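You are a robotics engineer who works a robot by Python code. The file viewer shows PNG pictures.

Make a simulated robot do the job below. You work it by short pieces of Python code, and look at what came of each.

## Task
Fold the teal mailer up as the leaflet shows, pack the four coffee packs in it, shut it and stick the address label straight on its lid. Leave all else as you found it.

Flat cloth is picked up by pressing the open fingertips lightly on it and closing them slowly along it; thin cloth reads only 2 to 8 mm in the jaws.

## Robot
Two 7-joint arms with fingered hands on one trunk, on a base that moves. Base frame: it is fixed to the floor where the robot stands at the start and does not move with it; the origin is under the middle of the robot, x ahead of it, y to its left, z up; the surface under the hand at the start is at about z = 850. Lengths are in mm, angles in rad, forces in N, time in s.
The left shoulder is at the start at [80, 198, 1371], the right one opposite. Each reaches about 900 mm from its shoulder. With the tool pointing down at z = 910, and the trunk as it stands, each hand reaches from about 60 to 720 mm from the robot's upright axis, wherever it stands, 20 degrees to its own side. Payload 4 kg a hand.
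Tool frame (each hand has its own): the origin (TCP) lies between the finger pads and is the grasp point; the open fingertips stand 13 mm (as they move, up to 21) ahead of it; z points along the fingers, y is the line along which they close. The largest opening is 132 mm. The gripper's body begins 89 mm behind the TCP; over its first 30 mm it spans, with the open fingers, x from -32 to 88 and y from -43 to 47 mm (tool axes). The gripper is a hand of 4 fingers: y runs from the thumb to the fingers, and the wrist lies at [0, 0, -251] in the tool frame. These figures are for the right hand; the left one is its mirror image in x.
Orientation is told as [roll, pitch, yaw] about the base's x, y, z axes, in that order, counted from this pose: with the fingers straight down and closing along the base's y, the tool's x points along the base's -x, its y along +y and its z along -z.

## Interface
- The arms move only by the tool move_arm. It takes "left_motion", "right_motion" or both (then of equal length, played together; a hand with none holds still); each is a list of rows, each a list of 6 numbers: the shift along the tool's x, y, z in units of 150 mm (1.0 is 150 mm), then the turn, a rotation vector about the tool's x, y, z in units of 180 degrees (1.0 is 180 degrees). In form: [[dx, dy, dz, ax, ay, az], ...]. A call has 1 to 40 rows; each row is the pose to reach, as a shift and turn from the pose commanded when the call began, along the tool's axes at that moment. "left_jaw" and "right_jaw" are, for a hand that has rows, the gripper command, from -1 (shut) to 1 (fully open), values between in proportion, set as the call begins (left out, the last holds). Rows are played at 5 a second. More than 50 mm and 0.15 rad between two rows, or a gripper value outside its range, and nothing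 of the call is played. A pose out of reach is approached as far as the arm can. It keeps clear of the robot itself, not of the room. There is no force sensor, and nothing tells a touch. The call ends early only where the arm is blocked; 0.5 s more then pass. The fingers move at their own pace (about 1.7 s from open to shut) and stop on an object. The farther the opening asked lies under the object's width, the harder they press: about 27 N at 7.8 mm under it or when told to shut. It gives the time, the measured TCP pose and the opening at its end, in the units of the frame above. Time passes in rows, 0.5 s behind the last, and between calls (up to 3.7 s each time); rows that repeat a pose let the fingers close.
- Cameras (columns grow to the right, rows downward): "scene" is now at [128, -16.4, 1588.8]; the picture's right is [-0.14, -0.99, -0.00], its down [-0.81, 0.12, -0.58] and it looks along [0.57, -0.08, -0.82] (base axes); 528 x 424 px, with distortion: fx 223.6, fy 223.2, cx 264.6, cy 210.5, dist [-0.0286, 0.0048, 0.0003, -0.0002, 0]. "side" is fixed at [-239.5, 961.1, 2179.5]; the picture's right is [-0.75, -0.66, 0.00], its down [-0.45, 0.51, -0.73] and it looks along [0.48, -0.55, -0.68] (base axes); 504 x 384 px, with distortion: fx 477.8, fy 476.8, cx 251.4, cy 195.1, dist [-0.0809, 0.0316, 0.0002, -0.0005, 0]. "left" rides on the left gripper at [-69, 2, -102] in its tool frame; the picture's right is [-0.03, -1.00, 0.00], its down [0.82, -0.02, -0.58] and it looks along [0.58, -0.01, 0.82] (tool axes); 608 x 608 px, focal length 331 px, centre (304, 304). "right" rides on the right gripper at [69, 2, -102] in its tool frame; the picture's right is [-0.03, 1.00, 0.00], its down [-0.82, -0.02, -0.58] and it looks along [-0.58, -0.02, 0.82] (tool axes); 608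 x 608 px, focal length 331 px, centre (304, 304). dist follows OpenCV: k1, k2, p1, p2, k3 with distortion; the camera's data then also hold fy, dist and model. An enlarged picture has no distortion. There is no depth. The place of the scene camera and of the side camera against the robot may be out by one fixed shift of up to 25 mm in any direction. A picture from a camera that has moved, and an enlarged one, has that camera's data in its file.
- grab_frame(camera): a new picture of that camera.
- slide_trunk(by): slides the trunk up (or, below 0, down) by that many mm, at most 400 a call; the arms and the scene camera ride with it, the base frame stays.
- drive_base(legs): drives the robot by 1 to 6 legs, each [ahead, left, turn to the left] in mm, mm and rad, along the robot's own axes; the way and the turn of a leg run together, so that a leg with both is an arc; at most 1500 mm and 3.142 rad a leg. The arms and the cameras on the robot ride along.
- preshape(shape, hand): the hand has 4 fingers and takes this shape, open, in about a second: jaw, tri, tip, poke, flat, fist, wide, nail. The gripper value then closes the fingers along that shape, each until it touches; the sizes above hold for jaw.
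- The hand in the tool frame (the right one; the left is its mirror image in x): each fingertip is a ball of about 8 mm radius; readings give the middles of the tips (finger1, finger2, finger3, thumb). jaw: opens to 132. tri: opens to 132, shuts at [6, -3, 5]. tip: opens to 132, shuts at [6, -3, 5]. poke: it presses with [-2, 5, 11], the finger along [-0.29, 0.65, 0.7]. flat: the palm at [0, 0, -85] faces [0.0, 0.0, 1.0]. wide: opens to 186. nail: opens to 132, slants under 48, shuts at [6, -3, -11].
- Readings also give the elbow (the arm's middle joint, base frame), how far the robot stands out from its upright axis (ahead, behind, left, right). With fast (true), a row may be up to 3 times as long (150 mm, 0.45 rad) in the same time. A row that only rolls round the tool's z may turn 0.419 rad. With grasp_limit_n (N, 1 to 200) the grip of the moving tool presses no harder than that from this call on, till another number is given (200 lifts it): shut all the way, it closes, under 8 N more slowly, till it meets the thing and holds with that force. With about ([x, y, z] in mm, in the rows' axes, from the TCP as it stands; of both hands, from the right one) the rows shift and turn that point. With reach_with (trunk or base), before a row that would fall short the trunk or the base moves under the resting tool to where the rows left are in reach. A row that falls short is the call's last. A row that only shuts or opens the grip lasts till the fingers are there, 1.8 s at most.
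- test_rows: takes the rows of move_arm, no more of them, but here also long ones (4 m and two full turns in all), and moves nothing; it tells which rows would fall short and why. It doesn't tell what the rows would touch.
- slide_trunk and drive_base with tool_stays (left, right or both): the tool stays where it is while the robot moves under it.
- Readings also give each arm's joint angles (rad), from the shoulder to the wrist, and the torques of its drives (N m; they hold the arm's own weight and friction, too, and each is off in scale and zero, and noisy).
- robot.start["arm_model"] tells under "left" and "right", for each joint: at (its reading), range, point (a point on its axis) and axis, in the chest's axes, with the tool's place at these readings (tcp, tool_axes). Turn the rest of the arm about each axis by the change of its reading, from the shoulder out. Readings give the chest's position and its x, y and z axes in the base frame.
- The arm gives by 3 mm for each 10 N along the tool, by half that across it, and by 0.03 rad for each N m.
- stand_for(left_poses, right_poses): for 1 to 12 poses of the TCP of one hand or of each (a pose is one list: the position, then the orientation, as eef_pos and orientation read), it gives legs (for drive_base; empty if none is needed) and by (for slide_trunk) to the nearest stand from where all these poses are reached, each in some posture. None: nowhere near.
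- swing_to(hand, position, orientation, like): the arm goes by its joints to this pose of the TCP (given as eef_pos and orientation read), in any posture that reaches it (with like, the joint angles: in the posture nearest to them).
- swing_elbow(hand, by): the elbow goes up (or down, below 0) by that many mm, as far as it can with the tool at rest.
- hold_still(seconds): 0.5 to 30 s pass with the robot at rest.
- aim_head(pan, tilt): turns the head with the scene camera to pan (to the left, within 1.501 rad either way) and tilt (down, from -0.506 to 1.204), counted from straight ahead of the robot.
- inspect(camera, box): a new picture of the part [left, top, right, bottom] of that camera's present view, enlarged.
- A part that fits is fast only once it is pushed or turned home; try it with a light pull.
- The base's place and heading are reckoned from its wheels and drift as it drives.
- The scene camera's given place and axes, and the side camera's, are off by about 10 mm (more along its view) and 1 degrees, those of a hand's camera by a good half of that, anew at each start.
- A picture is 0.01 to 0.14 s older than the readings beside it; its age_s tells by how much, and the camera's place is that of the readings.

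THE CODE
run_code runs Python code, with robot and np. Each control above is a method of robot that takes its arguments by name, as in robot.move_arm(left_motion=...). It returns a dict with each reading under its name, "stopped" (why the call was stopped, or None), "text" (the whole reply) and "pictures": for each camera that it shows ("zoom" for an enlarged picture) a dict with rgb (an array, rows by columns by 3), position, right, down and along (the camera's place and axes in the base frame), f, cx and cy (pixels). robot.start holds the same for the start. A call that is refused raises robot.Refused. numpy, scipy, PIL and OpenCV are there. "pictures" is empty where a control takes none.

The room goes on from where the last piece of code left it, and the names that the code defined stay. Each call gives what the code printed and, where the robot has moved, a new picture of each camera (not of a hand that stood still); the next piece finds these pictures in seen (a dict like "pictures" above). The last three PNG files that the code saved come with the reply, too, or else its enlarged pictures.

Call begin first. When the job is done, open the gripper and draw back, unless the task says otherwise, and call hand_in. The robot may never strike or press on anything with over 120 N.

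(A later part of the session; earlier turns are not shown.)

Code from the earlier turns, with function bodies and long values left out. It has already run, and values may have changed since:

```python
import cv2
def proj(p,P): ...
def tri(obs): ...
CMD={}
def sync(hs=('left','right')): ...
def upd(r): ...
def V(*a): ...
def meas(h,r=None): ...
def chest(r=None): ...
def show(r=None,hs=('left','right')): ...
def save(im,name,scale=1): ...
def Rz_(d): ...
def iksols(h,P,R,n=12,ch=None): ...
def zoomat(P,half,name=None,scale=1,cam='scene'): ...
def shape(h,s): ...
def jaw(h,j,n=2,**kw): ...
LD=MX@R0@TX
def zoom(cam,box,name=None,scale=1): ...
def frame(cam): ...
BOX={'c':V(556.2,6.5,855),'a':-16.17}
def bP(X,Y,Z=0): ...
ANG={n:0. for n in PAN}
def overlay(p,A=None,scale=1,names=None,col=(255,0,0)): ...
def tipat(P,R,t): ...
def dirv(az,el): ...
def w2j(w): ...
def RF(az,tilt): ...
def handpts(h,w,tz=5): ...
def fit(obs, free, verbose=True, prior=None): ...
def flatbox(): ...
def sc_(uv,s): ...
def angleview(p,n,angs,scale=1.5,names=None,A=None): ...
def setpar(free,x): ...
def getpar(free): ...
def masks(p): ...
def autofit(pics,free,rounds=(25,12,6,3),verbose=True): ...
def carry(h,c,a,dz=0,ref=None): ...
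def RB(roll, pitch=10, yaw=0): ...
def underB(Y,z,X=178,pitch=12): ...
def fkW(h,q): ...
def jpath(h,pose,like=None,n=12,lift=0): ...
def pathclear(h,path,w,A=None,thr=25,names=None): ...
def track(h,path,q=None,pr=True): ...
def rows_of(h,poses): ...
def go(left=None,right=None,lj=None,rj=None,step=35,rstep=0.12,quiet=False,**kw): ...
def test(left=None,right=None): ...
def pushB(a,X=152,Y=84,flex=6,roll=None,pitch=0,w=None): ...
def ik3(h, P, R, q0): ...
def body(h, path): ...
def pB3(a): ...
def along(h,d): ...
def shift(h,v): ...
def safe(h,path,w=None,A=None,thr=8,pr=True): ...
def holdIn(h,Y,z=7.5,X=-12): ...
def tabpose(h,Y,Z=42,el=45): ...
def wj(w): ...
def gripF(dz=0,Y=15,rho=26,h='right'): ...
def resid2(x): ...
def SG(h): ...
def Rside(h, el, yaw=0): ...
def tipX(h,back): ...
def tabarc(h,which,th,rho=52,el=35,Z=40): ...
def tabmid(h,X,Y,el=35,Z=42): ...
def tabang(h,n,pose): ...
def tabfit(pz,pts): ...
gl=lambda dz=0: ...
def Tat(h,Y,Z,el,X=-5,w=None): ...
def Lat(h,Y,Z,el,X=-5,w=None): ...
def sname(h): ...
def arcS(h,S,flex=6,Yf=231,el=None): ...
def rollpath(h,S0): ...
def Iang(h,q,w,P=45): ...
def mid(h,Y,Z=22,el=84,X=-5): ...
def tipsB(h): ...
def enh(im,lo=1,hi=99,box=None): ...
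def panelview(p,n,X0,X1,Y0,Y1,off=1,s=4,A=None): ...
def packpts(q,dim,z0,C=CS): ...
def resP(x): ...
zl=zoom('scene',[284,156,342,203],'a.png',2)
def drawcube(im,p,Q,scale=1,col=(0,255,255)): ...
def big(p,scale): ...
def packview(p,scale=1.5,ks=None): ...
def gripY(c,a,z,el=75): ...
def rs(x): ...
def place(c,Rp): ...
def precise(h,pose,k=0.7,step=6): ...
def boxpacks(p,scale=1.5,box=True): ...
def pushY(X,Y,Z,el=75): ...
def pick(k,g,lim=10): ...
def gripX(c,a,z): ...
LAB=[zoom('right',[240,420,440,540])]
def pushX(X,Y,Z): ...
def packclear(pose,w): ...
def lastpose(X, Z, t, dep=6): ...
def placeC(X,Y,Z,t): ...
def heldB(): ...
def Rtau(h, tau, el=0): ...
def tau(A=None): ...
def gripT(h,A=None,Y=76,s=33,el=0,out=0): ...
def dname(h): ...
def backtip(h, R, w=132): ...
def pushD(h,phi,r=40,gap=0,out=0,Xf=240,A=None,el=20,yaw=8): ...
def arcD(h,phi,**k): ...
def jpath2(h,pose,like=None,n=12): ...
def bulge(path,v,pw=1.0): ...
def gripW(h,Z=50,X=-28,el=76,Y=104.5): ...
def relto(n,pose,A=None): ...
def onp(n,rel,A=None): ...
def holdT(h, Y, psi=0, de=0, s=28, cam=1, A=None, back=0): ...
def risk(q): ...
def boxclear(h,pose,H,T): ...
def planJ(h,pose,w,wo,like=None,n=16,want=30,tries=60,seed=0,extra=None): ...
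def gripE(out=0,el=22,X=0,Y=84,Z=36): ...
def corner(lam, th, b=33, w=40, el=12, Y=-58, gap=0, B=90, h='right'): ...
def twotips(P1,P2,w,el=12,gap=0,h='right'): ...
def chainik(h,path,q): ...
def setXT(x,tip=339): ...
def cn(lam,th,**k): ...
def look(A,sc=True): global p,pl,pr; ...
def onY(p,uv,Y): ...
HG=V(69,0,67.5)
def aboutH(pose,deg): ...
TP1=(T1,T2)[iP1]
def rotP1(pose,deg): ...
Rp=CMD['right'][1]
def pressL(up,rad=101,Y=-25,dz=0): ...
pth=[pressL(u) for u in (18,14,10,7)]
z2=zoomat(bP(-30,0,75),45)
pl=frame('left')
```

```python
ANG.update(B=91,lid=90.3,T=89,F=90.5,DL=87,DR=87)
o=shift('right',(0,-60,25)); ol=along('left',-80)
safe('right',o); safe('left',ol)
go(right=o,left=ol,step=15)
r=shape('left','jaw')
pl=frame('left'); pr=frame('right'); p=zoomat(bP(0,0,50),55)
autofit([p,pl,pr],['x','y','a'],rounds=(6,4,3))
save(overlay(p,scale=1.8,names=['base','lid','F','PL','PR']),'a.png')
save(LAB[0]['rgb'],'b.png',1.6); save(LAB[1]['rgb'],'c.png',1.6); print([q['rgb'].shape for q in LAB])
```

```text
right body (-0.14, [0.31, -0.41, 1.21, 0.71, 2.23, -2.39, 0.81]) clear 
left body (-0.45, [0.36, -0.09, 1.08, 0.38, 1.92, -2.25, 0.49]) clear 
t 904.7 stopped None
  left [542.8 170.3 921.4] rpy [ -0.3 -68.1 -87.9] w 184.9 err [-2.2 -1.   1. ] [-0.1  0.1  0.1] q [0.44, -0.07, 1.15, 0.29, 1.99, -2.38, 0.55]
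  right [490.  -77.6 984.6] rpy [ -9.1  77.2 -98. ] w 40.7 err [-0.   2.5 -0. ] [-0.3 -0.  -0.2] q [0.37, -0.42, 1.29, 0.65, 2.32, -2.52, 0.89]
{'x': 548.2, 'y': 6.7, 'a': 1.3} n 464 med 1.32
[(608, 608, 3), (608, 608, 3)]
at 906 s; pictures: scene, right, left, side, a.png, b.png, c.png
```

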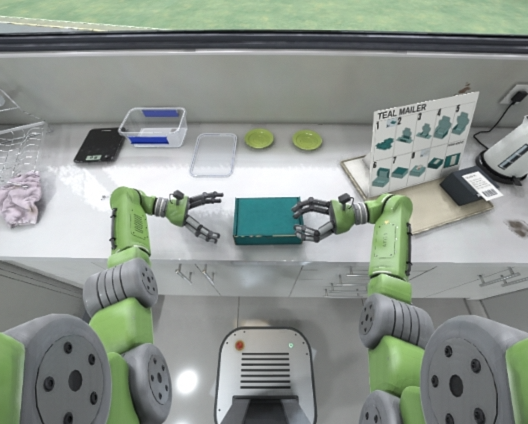

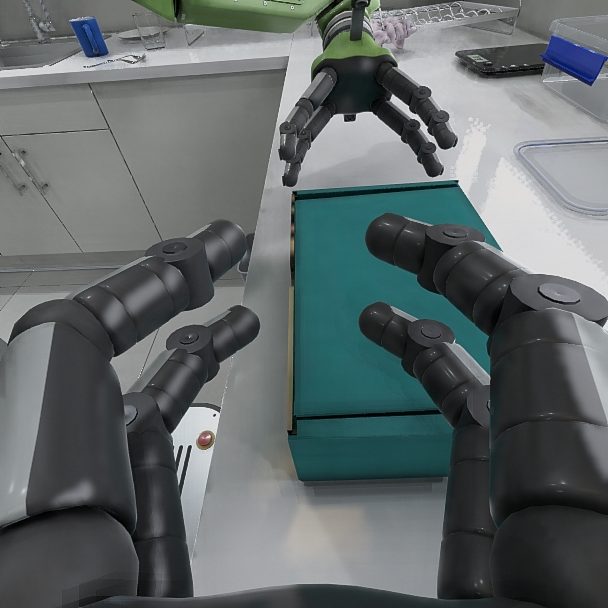

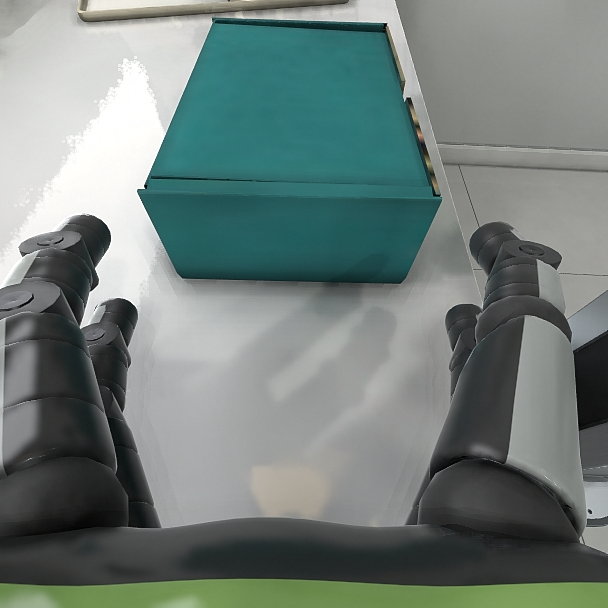

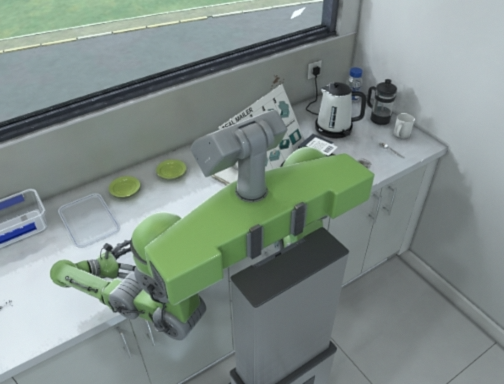

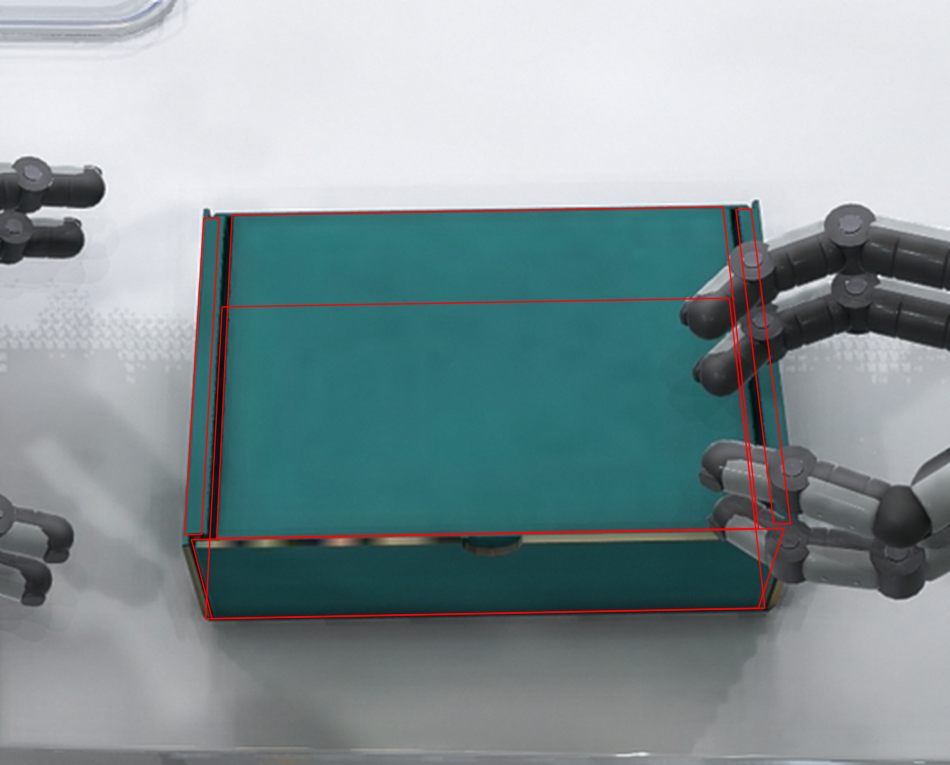

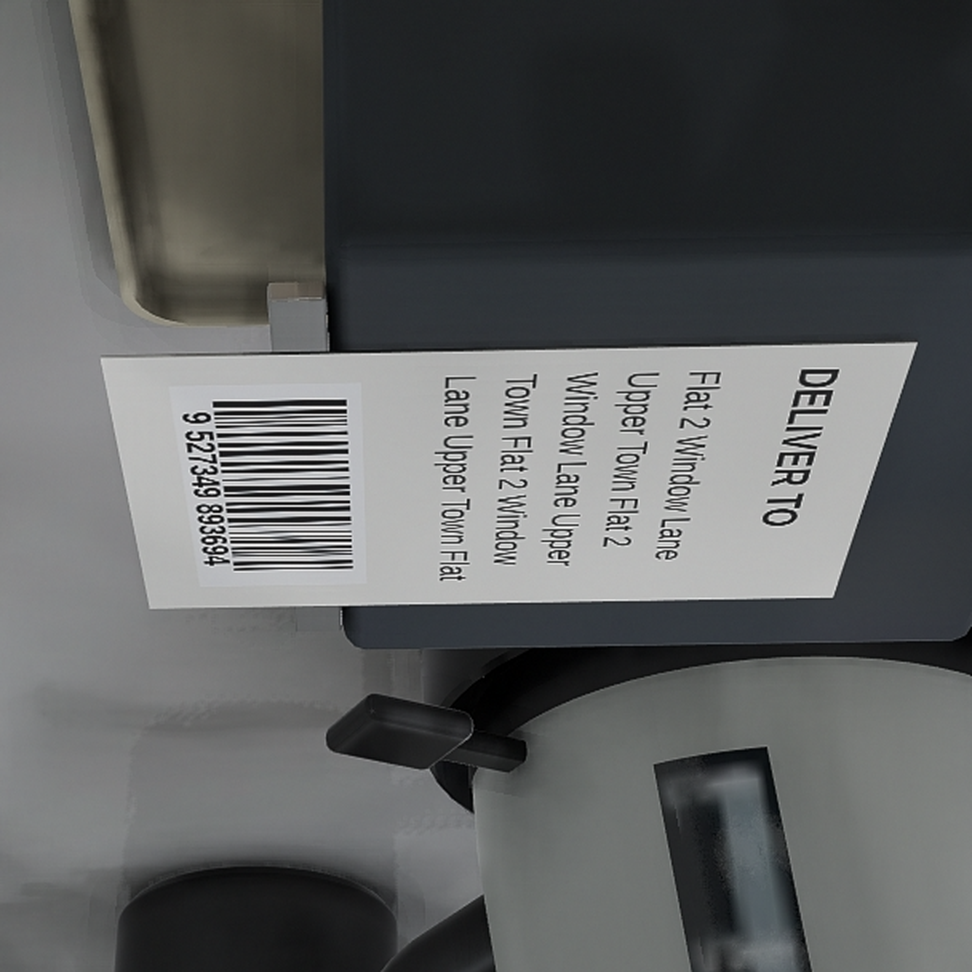

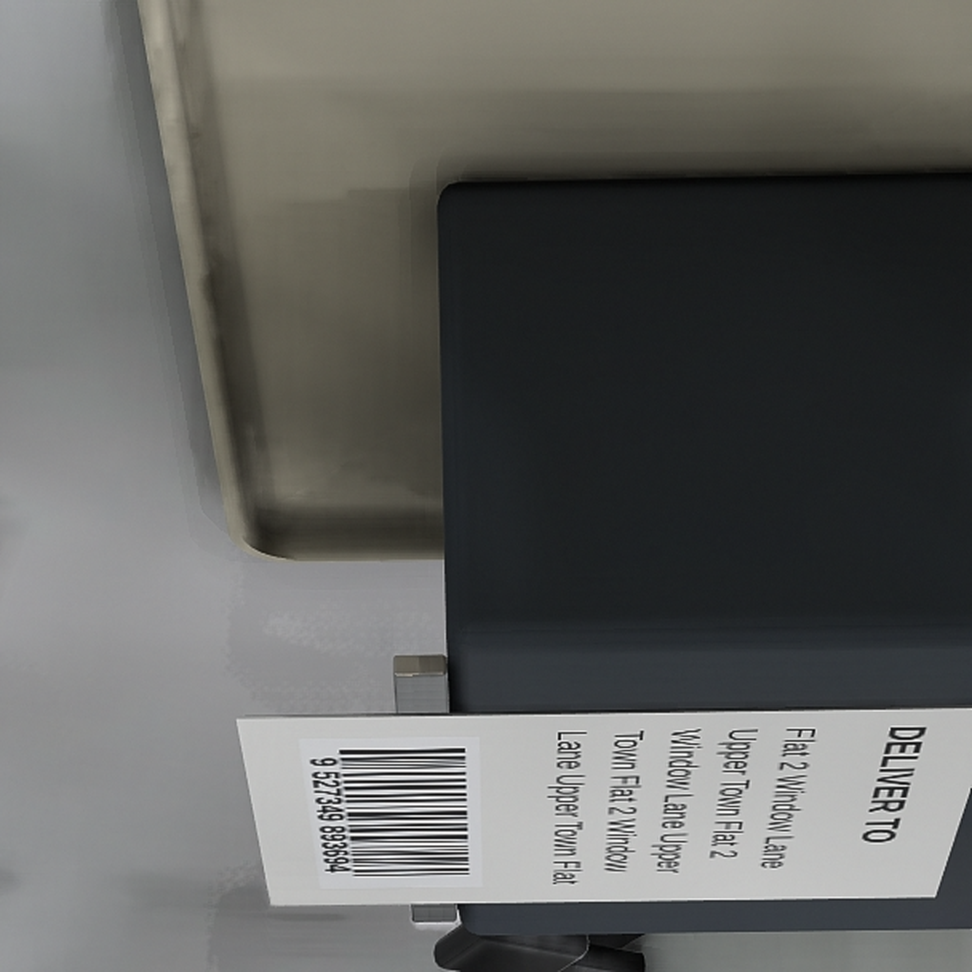

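```python
def U(u,v,s=1.6): return ((u+0.5)/s-0.5,(v+0.5)/s-0.5)
pts={'FL':[U(100,357),U(237,717),U(723,631,2)],'FR':[U(149,609),U(271,905),U(924,446,2)],'BR':[U(835,597),U(936,897),U(503,202,2)],'BL':[U(918,342),None,U(295,367,2)],
 'barFL':[U(268,300),U(394,676),U(590,604,2)]}
LC={}
for k,v in pts.items():
    ob=[(q,uv) for q,uv in zip(LAB,v[:2]) if uv is not None]
    z3=dict(zl); z3['position']=np.array(zl['position'])+V(0.5,-5.4,0)
    a=tri(ob) if len(ob)>1 else (None,None); b=tri(ob+[(z3,v[2])]); LC[k]=b[0]; print(k,a[0],np.round(b[0],1),np.round(b[1],1))
print('len',np.linalg.norm(LC['FL']-LC['BL']),np.linalg.norm(LC['FR']-LC['BR']),'wid',np.linalg.norm(LC['FL']-LC['FR']),np.linalg.norm(LC['BL']-LC['BR']))
d=LC['BL']+LC['BR']-LC['FL']-LC['FR']; print('az',np.degrees(np.arctan2(d[1],d[0])),(LC['barFL']-LC['FL'])@Rz_(17.4))
```

```text
FL [ 601.6 -730.2  931. ] [ 601.8 -732.4  929.8] [0.3 0.4 0.5]
FR [ 624.  -801.8  931.2] [ 624.4 -804.3  930.2] [0.3 0.3 0.2]
BR [ 729.6 -764.5  932.6] [ 732.8 -770.5  930.1] [0.6 0.4 0.4]
BL None [ 710.4 -698.3  929.7] [0.3 0.3]
barFL [ 620.6 -710.9  930.9] [ 620.8 -712.2  930.1] [0.4 0.3 0.3]
len 113.82947495064782 113.60059217119681 wid 75.4126614132225 75.6201634165112
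az 17.38402363290588 [24.2 13.5  0.3]
at 906 s; pictures: none, as the robot has not moved
```

```python
def Rfwd(az,pitch,cam=1,h='right'):
    # tool z at azimuth az, pitched down; closing axis upright; cam=1: camera on the right, -1: on the left
    z=dirv(az,0)*np.cos(np.radians(pitch))-V(0,0,1)*np.sin(np.radians(pitch)); side=Rz_(az)@V(0,-cam,0)
    x=side*(1 if h=='right' else -1); return np.c_[x,np.cross(z,x),z]
print(dirv(17.4,0))
LF=(LC['FL']+LC['FR'])/2; LF[2]=930.4
def pickL(cam,pitch=3,g=7,back=0): return tipat(LF+dirv(17.4,0)*(g-back),Rfwd(17.4,pitch,cam),(0,0,5))
def placeL(cam): return tipat(bP(-47,-20,97),Rfwd(BOX['a'],17,cam),(0,0,5))
for nm,fn,chs in (('pick',pickL,[(0,-560,1325),(-60,-600,1325),(-60,-600,1250),(-100,-640,1250),(40,-450,1325),(40,-350,1325)]),('place',placeL,[(-60,13,1325),(-120,13,1325),(-120,120,1325),(-60,-100,1325),(-120,13,1250),(-180,100,1250)])):
    for c in chs:
        for cam in (1,-1):
            s_=iksols('right',*fn(cam),n=8,ch=(V(*c),np.eye(3))); print(nm,c,cam,[(q,risk(q)) for q in s_])
```

```text
[ 1.   0.3 -0. ]
pick (0, -560, 1325) 1 [([0.29, -0.63, 1.38, 0.44, 2.21, -0.77, 1.2], 0.08), ([0.28, 0.03, -0.23, 1.75, -1.81, 0.68, -1.7], -0.58)]
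pick (0, -560, 1325) -1 [([0.28, -0.3, 0.45, 1.35, 1.77, -0.68, -1.46], -0.25), ([0.28, -0.17, 0.16, 1.53, -1.78, 0.68, 1.4], -0.38)]
pick (-60, -600, 1325) 1 [([0.13, -0.37, 1.22, 0.37, 2.3, -0.61, 1.06], -0.21), ([0.13, 0.17, -0.21, 1.58, -1.75, 0.5, -1.67], -0.75)]
pick (-60, -600, 1325) -1 [([0.13, -0.09, 0.32, 1.26, 1.74, -0.5, -1.51], -0.49), ([0.13, -0.06, 0.26, 1.3, -1.67, 0.5, 1.39], -0.52)]
pick (-60, -600, 1250) 1 [([0.13, -0.56, 1.51, 0.4, 2.02, -0.53, 1.34], -0.02), ([0.13, 0.11, -0.1, 1.77, -2.23, 0.58, -1.17], -0.69)]
pick (-60, -600, 1250) -1 [([0.13, -0.23, 0.58, 1.34, 1.34, -0.54, -1.05], -0.35), ([0.13, -0.37, 0.9, 1.08, -1.91, 0.51, 1.64], -0.21)]
pick (-100, -640, 1250) 1 [([0.02, -0.35, 1.39, 0.33, 2.08, -0.41, 1.23], -0.29), ([0.02, 0.21, -0.09, 1.63, -2.3, 0.46, -1.05], -0.85), ([0.02, -0.17, 0.73, 1.07, 1.34, -0.39, 2.0], -0.47), ([0.02, -0.33, 1.24, 0.53, -1.46, 0.38, -1.9], -0.31)]
pick (-100, -640, 1250) -1 [([0.02, -0.08, 0.52, 1.23, 1.22, -0.41, -1.0], -0.56), ([0.02, -0.32, 1.18, 0.62, -1.55, 0.37, 1.33], -0.32)]
pick (40, -450, 1325) 1 [([0.65, -0.56, 1.42, 0.29, 2.12, -1.16, 1.42], 0.04), ([0.65, 0.09, -0.28, 1.73, -1.92, 1.12, -1.87], -0.61)]
pick (40, -450, 1325) -1 [([0.65, -0.3, 0.54, 1.23, 1.88, -1.12, -1.36], -0.22), ([0.65, -0.09, 0.08, 1.54, -1.91, 1.12, 1.26], -0.43)]
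pick (40, -350, 1325) 1 [([0.86, -0.17, 1.23, 0.07, 2.1, -1.39, 1.5], -0.35), ([0.86, 0.33, -0.32, 1.5, -1.99, 1.37, -2.0], -0.85)]
pick (40, -350, 1325) -1 [([0.86, -0.05, 0.49, 0.99, 1.96, -1.37, -1.31], -0.47), ([0.86, 0.15, 0.03, 1.32, -1.99, 1.37, 1.13], -0.67)]
place (-60, 13, 1325) 1 [([-0.6, -0.51, 0.68, 1.54, 2.01, 0.83, 0.75], -0.49), ([-0.6, -0.94, 1.6, 0.73, -1.13, -0.66, -1.53], -0.06)]
place (-60, 13, 1325) -1 [([-0.6, -0.56, 0.78, 1.47, -0.73, -0.82, 1.21], -0.44), ([-0.6, -0.4, 0.46, 1.69, 2.04, 0.87, -2.46], -0.6)]
place (-120, 13, 1325) 1 [([-0.5, -0.41, 0.81, 1.27, 2.09, 0.71, 0.73], -0.59), ([-0.5, 0.05, -0.11, 1.87, -0.52, -0.83, -2.18], -1.05)]
place (-120, 13, 1325) -1 [([-0.5, -0.38, 0.76, 1.3, -0.66, -0.72, 1.08], -0.62), ([-0.5, -0.23, 0.44, 1.54, 2.16, 0.78, -2.53], -0.77)]
place (-120, 120, 1325) 1 [([-0.18, -0.87, 1.6, 0.66, 2.16, 0.22, 0.91], 0.08), ([-0.18, -0.21, 0.19, 1.81, -0.14, -0.63, -2.67], -0.58)]
place (-120, 120, 1325) -1 [([-0.18, -0.52, 0.8, 1.4, -0.24, -0.5, 0.52], -0.27), ([-0.19, -0.76, 1.31, 0.96, 2.48, 0.33, -2.61], -0.04)]
place (-60, -100, 1325) 1 [([-0.86, -0.12, 0.37, 1.49, 1.79, 1.12, 0.8], -0.88), ([-0.86, -0.55, 1.52, 0.42, -1.08, -0.95, -1.34], -0.45)]
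place (-60, -100, 1325) -1 [([-0.86, -0.32, 0.81, 1.17, -0.83, -1.06, 1.5], -0.68), ([-0.86, -0.05, 0.23, 1.59, 1.8, 1.13, -2.36], -0.95)]
place (-120, 13, 1250) 1 [([-0.5, -0.76, 1.6, 0.78, 2.06, 0.68, 0.8], -0.24), ([-0.5, 0.05, -0.01, 2.0, -0.31, -1.06, -2.31], -1.05)]
place (-120, 13, 1250) -1 [([-0.5, -0.45, 0.94, 1.38, -0.45, -0.89, 0.92], -0.55), ([-0.5, -0.38, 0.81, 1.48, 2.24, 0.92, -2.73], -0.62)]
place (-180, 100, 1250) 1 [([-0.21, -0.63, 1.63, 0.6, 2.53, 0.43, 0.43], -0.19), ([-0.21, -0.03, 0.3, 1.73, -0.03, -0.87, -2.66], -0.79)]
place (-180, 100, 1250) -1 [([-0.21, -0.33, 0.89, 1.31, -0.12, -0.73, 0.49], -0.49), ([-0.21, -0.57, 1.42, 0.83, 2.59, 0.52, -2.84], -0.25)]
at 906 s; pictures: none, as the robot has not moved
```

```python
jaw('left',w2j(30),n=7)
pth=planJ('left',(V(510,260,985),LD),30,40,like=[0.16,-0.5,1.6,0.88,1.1,-2.6,-0.64],tries=30)
pc=pathclear('left',pth,30,thr=40); safe('left',pth); print(pc); assert min([v[0] for v in pc.values()]+[99])>15
go(left=pth,step=30)
r=upd(robot.drive_base(legs=[[-75,0,0]])); sync(); show(r); print(chest()[0])
DY=-420-chest()[0][1]
g=pickL(1,back=75); tgt=(g[0]+V(0,-DY,55),g[1])
pth=planJ('right',tgt,40,30,like=[0.75,-0.25,1.25,0.1,2.1,-1.25,1.45],tries=30)
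print([np.round(q[0]) for q in pth[::3]],tgt[0])
pc=pathclear('right',pth,40,thr=60); print(pc,test(right=pth),body('right',pth))
```

```text
plan cost 14.7 k 149 worst 29.9
left body (-0.14, [0.12, -0.44, 1.54, 0.95, 1.25, -2.82, -0.44]) clear 
{'SL': (39.8, 4), 'PL': (39.8, 4), 'table': (29.9, -8)}
t 914.6 stopped None
  left [509.2 259.1 987.2] rpy [  -0.1    0.3 -180. ] w 28.5 err [-0.8 -0.9  2.2] [ 0.1 -0.3  0. ] q [0.12, -0.42, 1.44, 1.05, 1.31, -2.88, -0.38]
t 916.3 stopped None
  left [431.1 259.5 985.9] rpy [  -0.1    0.2 -179.7] w 28.5 err [0. 0. 0.] [0. 0. 0.] q [0.13, -0.42, 1.43, 1.05, 1.31, -2.88, -0.38]
  right [412.1 -77.5 985.8] rpy [ -8.7  77.3 -97.7] w 40.7 err [0. 0. 0.] [0. 0. 0.] q [0.37, -0.39, 1.23, 0.67, 2.31, -2.51, 0.88]
[ -25.5   11.9 1334.3]
plan cost 42.0 k 149 worst 40.2
[array([436., -95., 995.]), array([ 497., -157., 1002.]), array([ 529., -204., 1000.]), array([ 550., -242., 1009.]), array([ 560., -250., 1015.]), array([ 543., -358.,  986.])] [ 543.5 -358.3  985.7]
{'F': (40.2, -9), 'lid': (44.9, -9), 'T': (45.7, -9), 'FR': (42.6, -9), 'DR': (47.1, -9), 'SR': (39.6, -9), 'PR': (40.3, -9), 'IR': (41.1, -9)} True (-0.02, [0.79, -0.5, 1.25, 0.63, 1.96, -1.28, 1.75])
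at 916 s; pictures: scene, right, left, side
```

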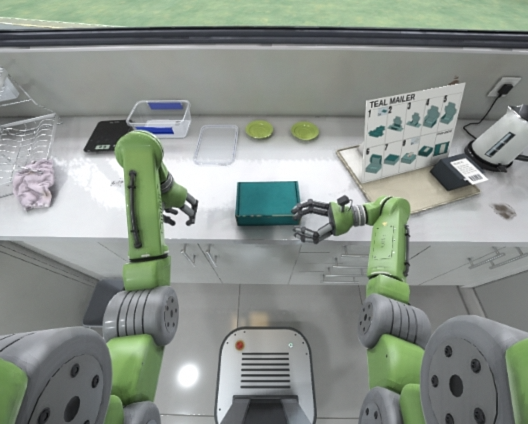

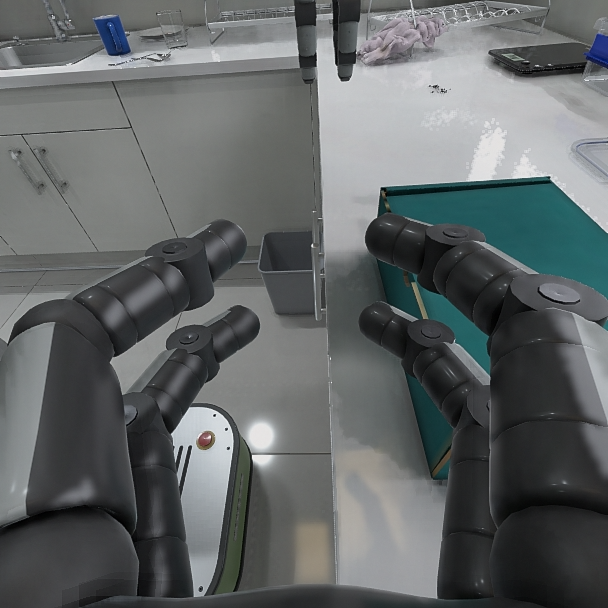

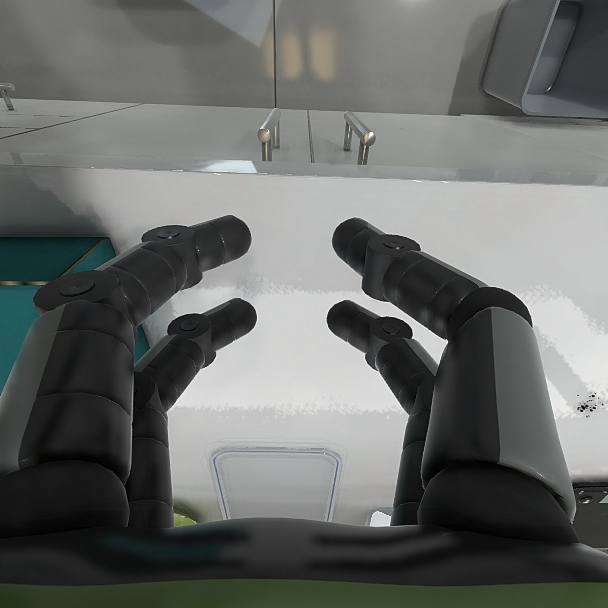

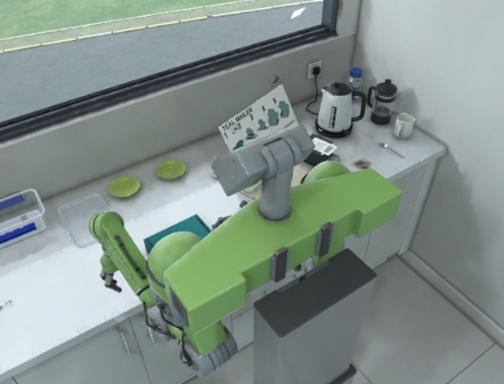

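```python
tgt=(tgt[0]+V(30,0,-5),tgt[1])
pth=planJ('right',tgt,40,30,like=[0.75,-0.25,1.25,0.1,2.1,-1.25,1.45],tries=30)
pc=pathclear('right',pth,40,thr=60); print(pc); safe('right',pth)
go(right=pth,step=30,rj=w2j(22))
r=upd(robot.drive_base(legs=[[-35,0,0],[0,float(DY),0]])); sync(); show(r); print(chest()[0])
upd(robot.aim_head(pan=-0.35,tilt=0.85))
p=zoomat(LF+V(0,0,0),45); pr=frame('right')
def drawlab(im,p,C,scale,col=(255,0,0)):
    uv=(proj(p,np.array(C))+0.5)*scale-0.5; cv2.polylines(im,[np.round(uv*16).astype(np.int32)],True,col,1,cv2.LINE_AA,4); return im
CL=[LC[k] for k in ('FL','FR','BR','BL')]
save(drawlab(big(p,1.8),p,CL,1.8),'a.png'); save(drawlab(big(pr,1.5),pr,CL,1.5),'b.png')
```

```text
plan cost 14.8 k 149 worst 34.6
{'F': (35.5, -9), 'lid': (41.3, -9), 'T': (42.8, -9), 'FR': (37.9, -9), 'DR': (43.0, -9), 'SR': (34.6, -9), 'PR': (35.0, -9), 'IR': (36.8, -9), 'table': (47.2, -44)}
right body (-0.13, [0.73, -0.39, 1.26, 0.47, 1.98, -1.22, 1.67]) clear 
t 921.8 stopped None
  right [ 576.9 -358.7  978.6] rpy [-86.9  -0.3 107.6] w 21.2 err [ 3.4 -0.4 -2.1] [0.2 0.2 0.2] q [0.74, -0.4, 1.26, 0.48, 1.98, -1.23, 1.68]
t 925.2 stopped None
  left [ 401.2 -187.9  985.1] rpy [  0.    0.1 179.6] w 28.5 err [0. 0. 0.] [0. 0. 0.] q [0.13, -0.42, 1.44, 1.05, 1.31, -2.88, -0.38]
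  right [ 536.9 -808.1  979.3] rpy [-87.   -0.1 107.1] w 21.2 err [0. 0. 0.] [0. 0. 0.] q [0.74, -0.4, 1.26, 0.48, 1.98, -1.23, 1.67]
[ -55.9 -429.8 1333.9]
at 926 s; pictures: scene, right, left, side, a.png, b.png
```

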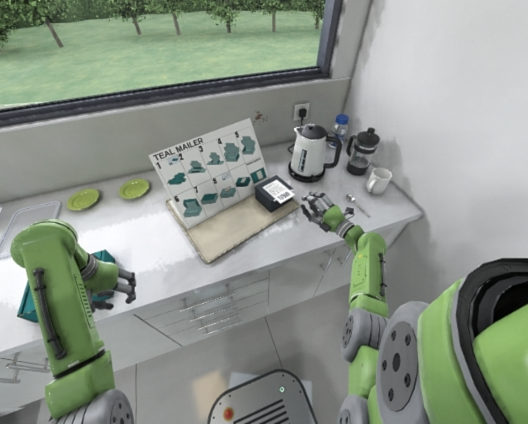

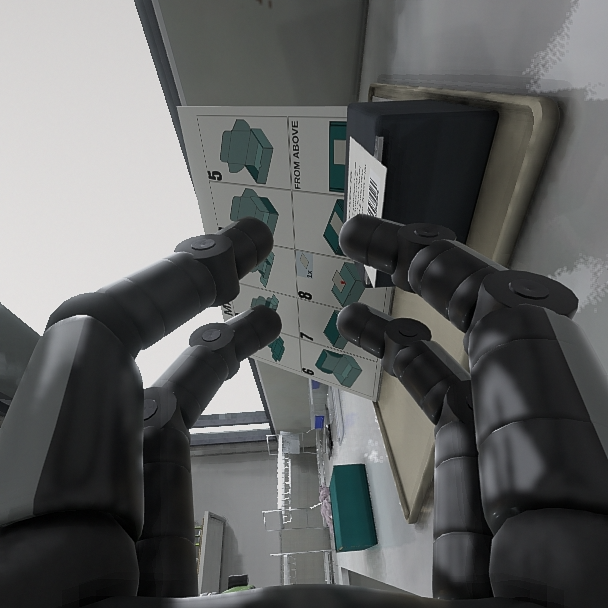

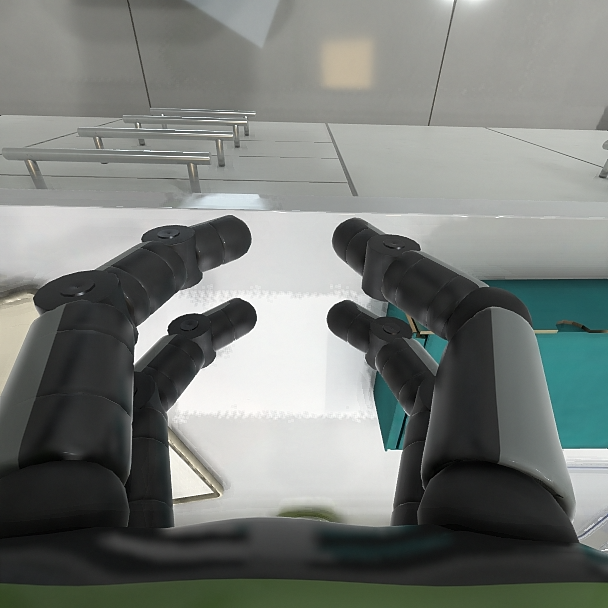

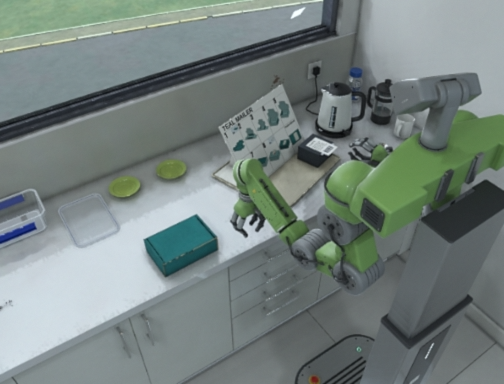

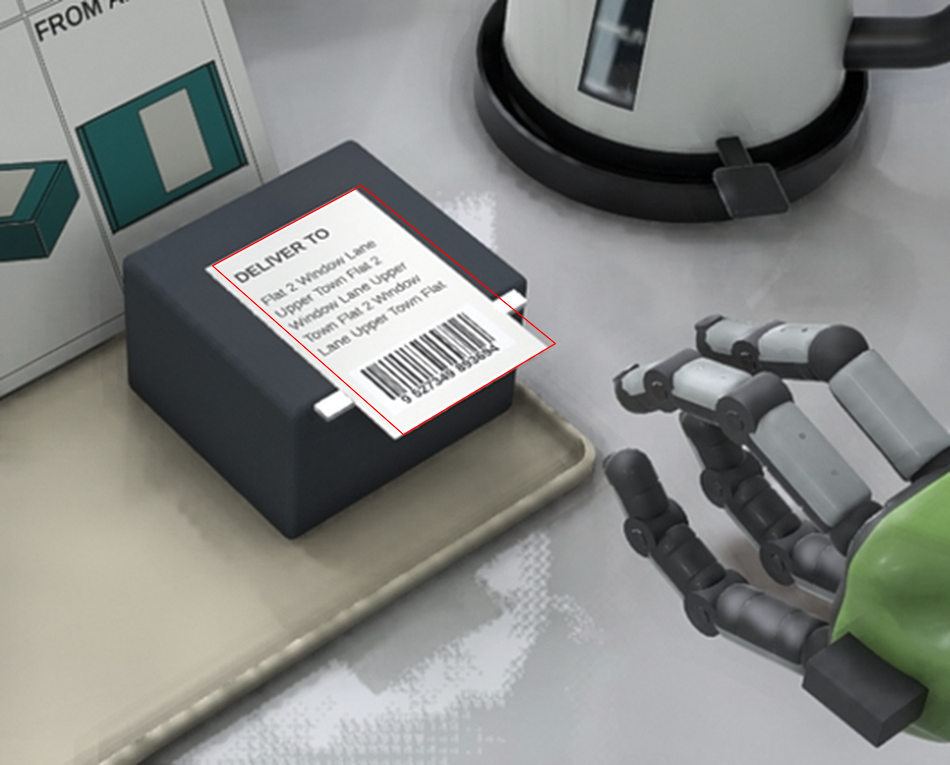

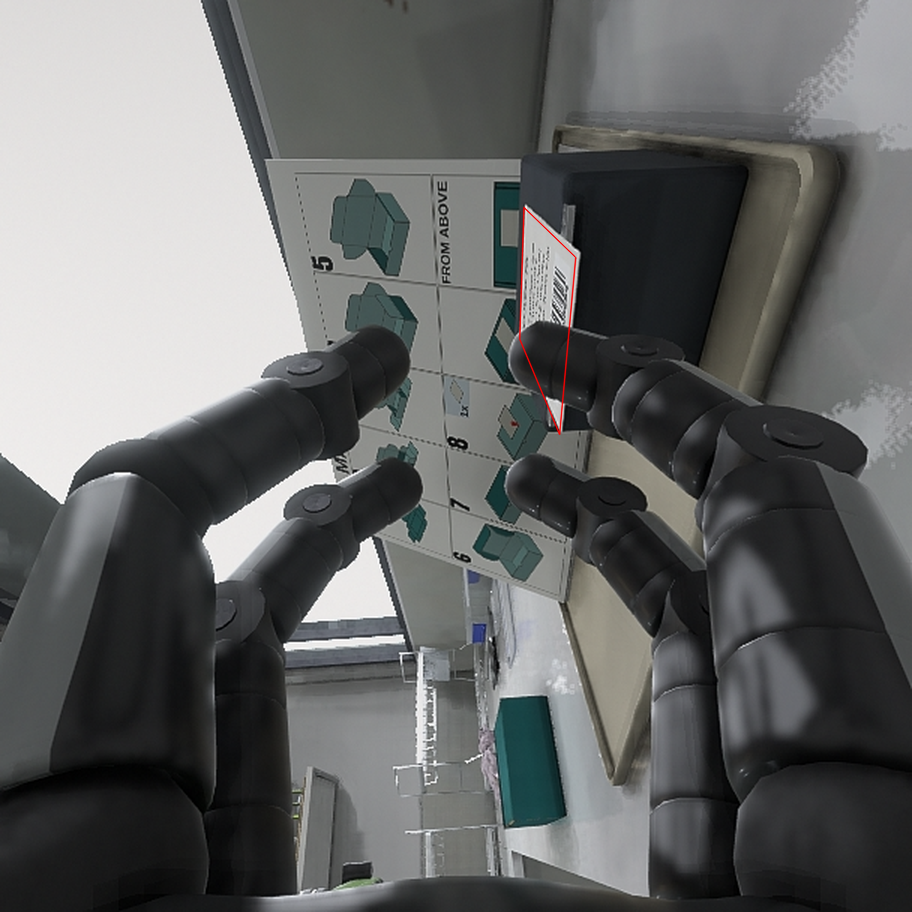

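```python
g=pickL(1,pitch=2,g=8); p1=pickL(1,pitch=2,g=8,back=55); p2=pickL(1,pitch=2,g=8,back=28)
safe('right',[p1,p2,g],22,thr=30)
go(right=p1,step=12,quiet=True); precise('right',p2,0.7,8); print(meas('right')[0]-p2[0])
p=zoomat(LF,30); pr=zoom('right',[200,130,420,350])
save(drawlab(big(p,1.8),p,CL,1.8),'a.png'); save(drawlab(big(pr,1.5),pr,CL,1.5),'b.png')
```

```text
right body (-0.21, [0.69, -0.31, 1.21, 0.35, 2.05, -1.19, 1.54]) clear {'table': (21.6, -42)}
[ 0.9  1.2 -1.1]
at 929 s; pictures: scene, right, side, a.png, b.png
```

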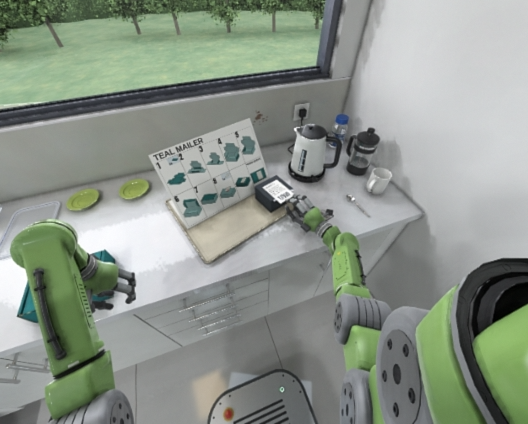

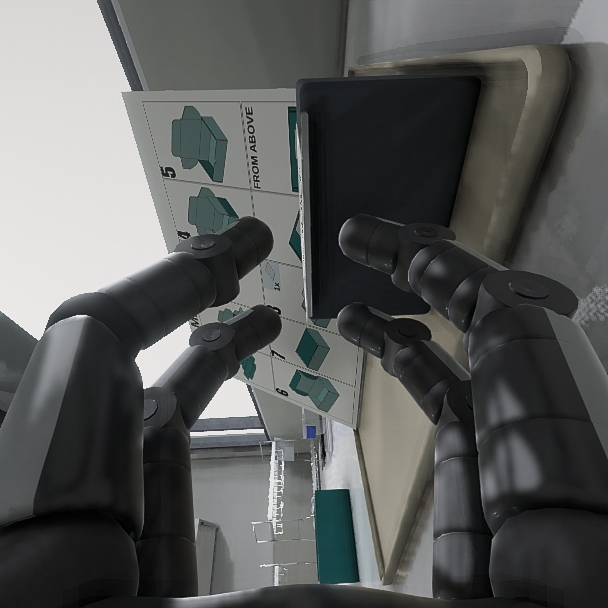

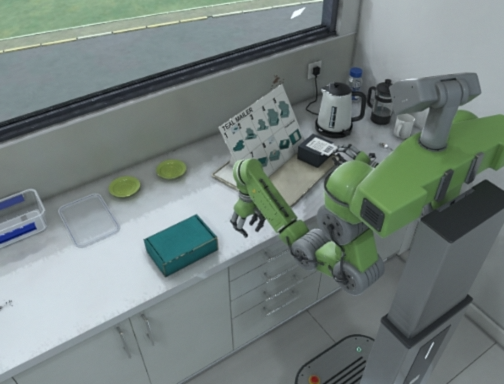

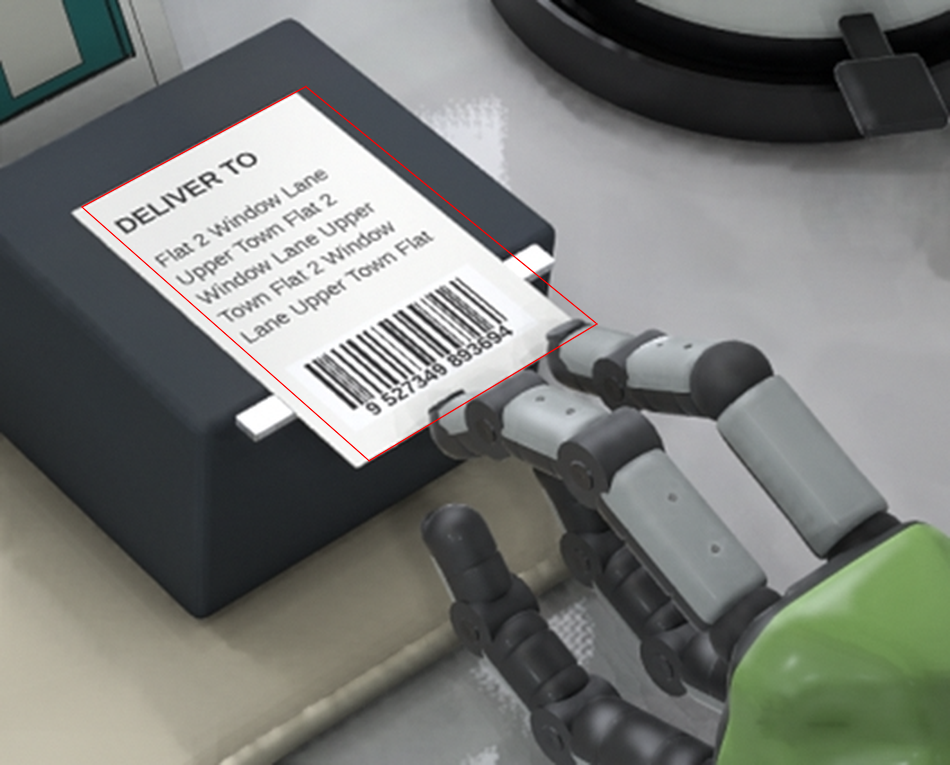

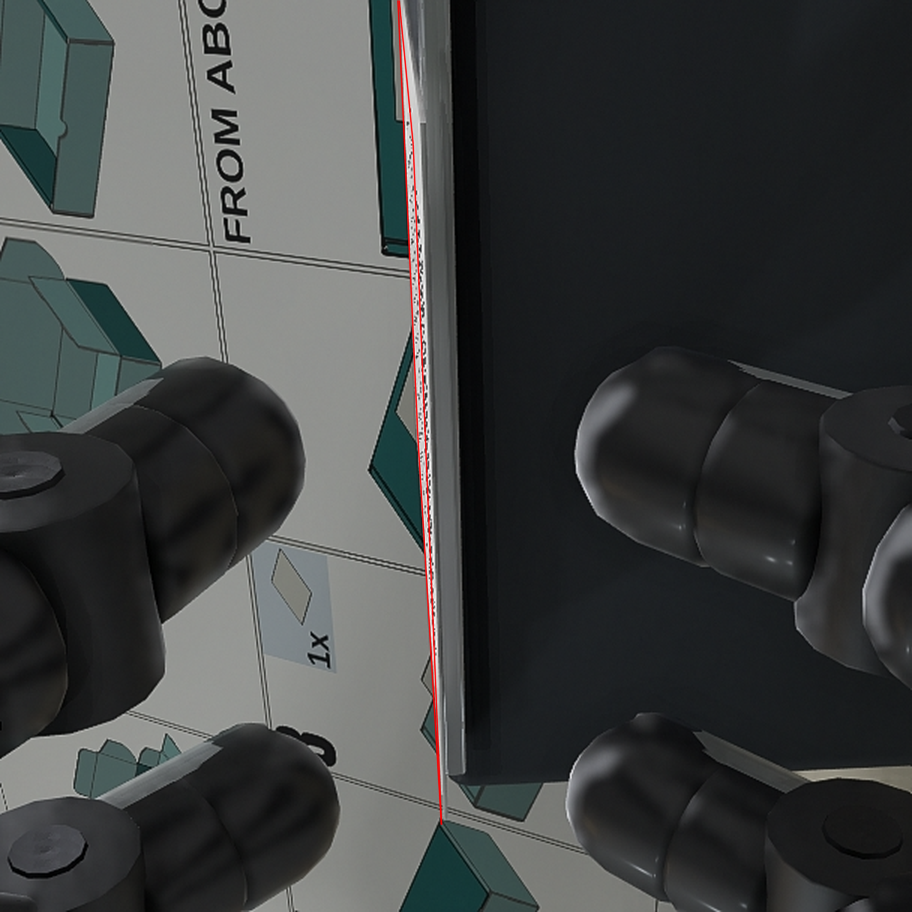

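```python
precise('right',pickL(1,pitch=2,g=8,back=12),0.8,6); precise('right',g,0.8,4); print(meas('right')[0]-g[0])
pr=zoom('right',[200,130,420,350]); save(drawlab(big(pr,1.5),pr,CL,1.5),'b.png')
go(right=[CMD['right']]*3,rj=w2j(10),quiet=True)
r=jaw('right',-1,n=4,grasp_limit_n=200); show(r,['right']); print(r['right_fingertips'])
p=zoomat(LF,30); pr=zoom('right',[200,130,420,350])
save(drawlab(big(p,1.8),p,CL,1.8),'a.png'); save(drawlab(big(pr,1.5),pr,CL,1.5),'c.png')
```

```text
[-1.1 -0.8  0. ]
t 933.9 stopped None
  right [ 618.4 -767.   929.9] rpy [-88.1   0.1 107.1] w 0.0 err [ 1.8 -0.7 -1.5] [-0.  -0.1 -0.3] q [0.53, -0.05, 0.9, 0.36, 2.12, -1.03, 1.4]
[[18.3, 5.1, 4.5], [-17.1, 4.7, 4.6], [-18.6, -4.5, 4.1], [18.7, -4.7, 3.7]]
at 934 s; pictures: scene, right, side, b.png, a.png, c.png
```

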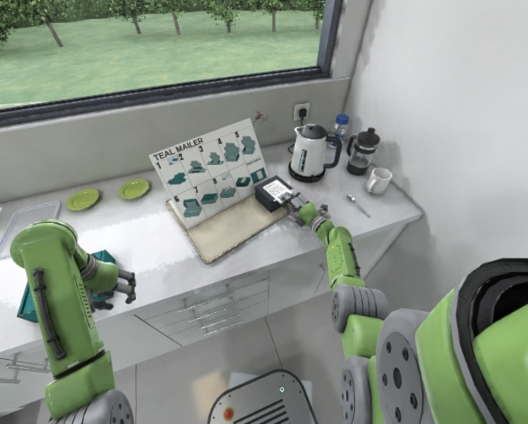

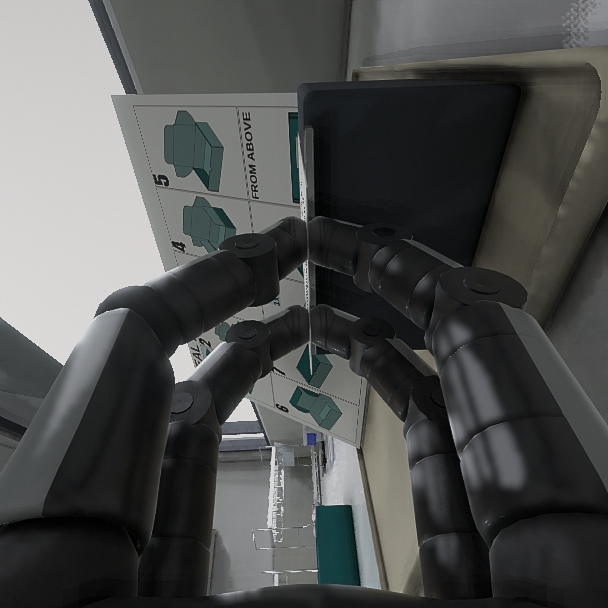

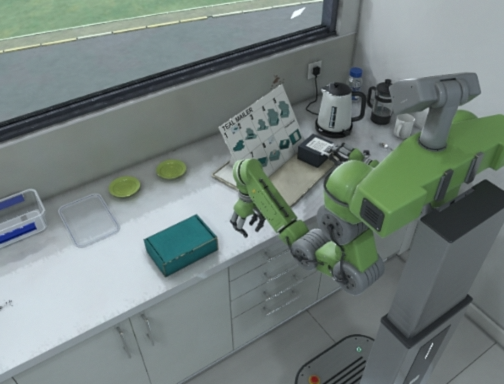

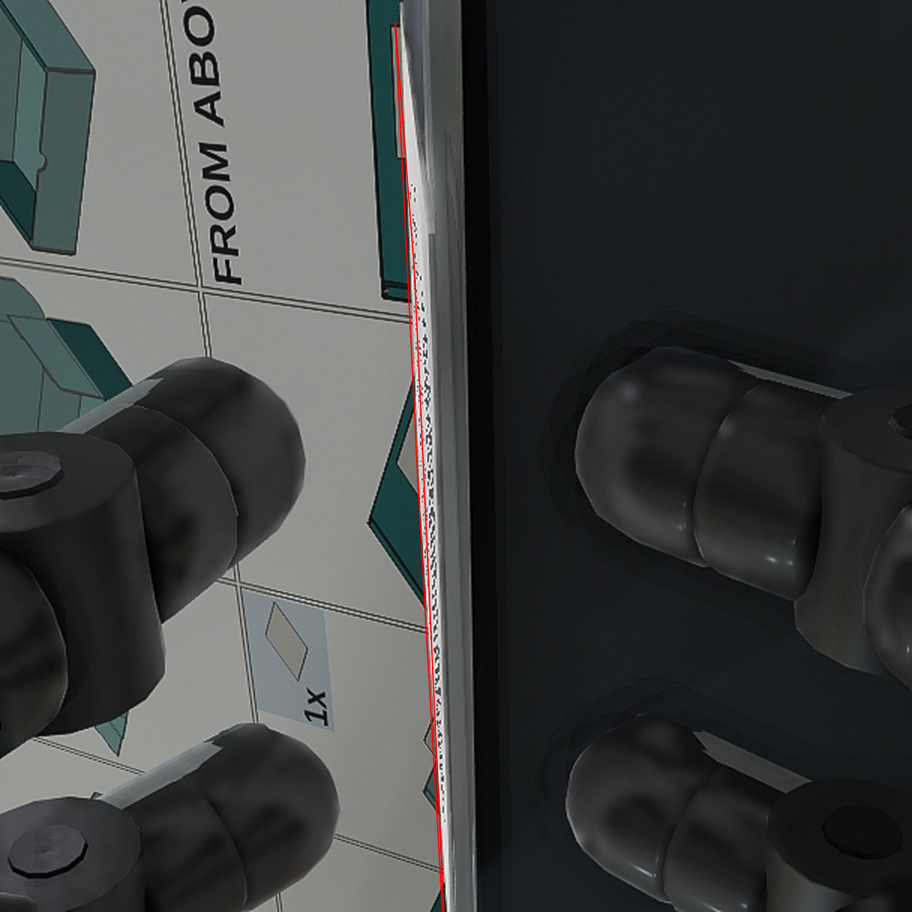

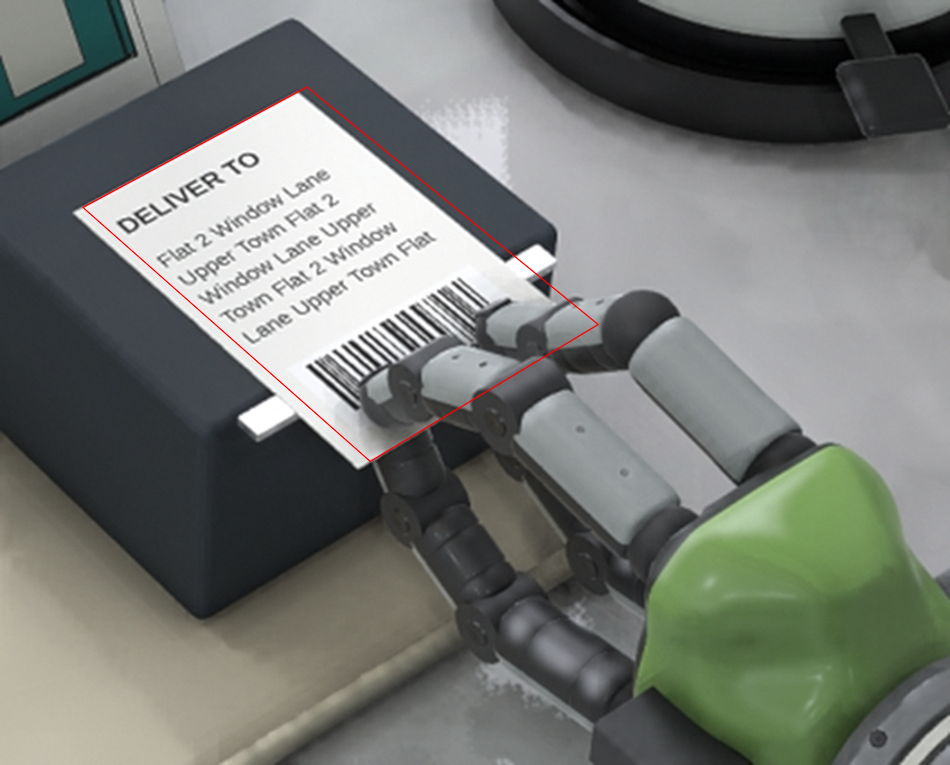

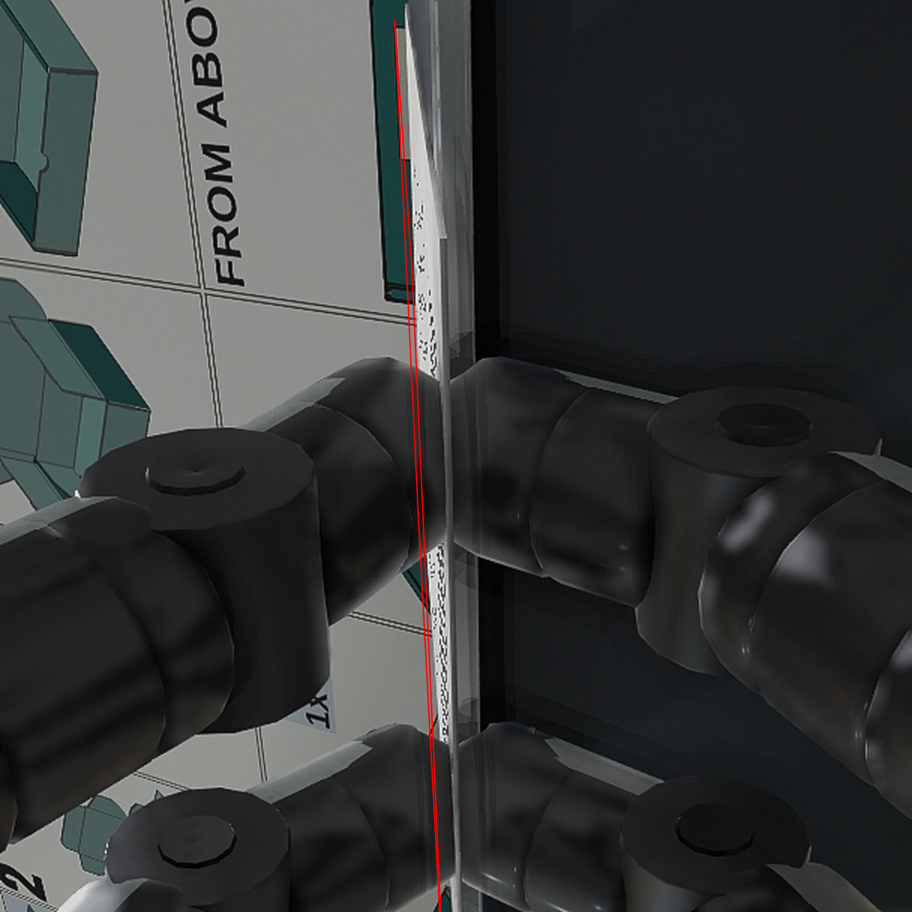

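```python
G0=CMD['right']; u=dirv(17.4,0)
go(right=[(G0[0]-u*4+V(0,0,2),G0[1]),(G0[0]-u*9+V(0,0,4),G0[1])],step=1.5)
p=zoomat(LF,30); pr=zoom('right',[200,130,420,350])
save(drawlab(big(p,1.8),p,CL,1.8),'a.png'); save(drawlab(big(pr,1.5),pr,CL,1.5),'c.png')
```

```text
t 935.7 stopped None
  right [ 607.  -772.4  935.5] rpy [-88.   -0.1 107.1] w 0.0 err [-1.  -3.4  0.1] [ 0.1  0.  -0.3] q [0.55, -0.1, 0.94, 0.38, 2.1, -1.04, 1.43]
at 936 s; pictures: scene, right, side, a.png, c.png
```

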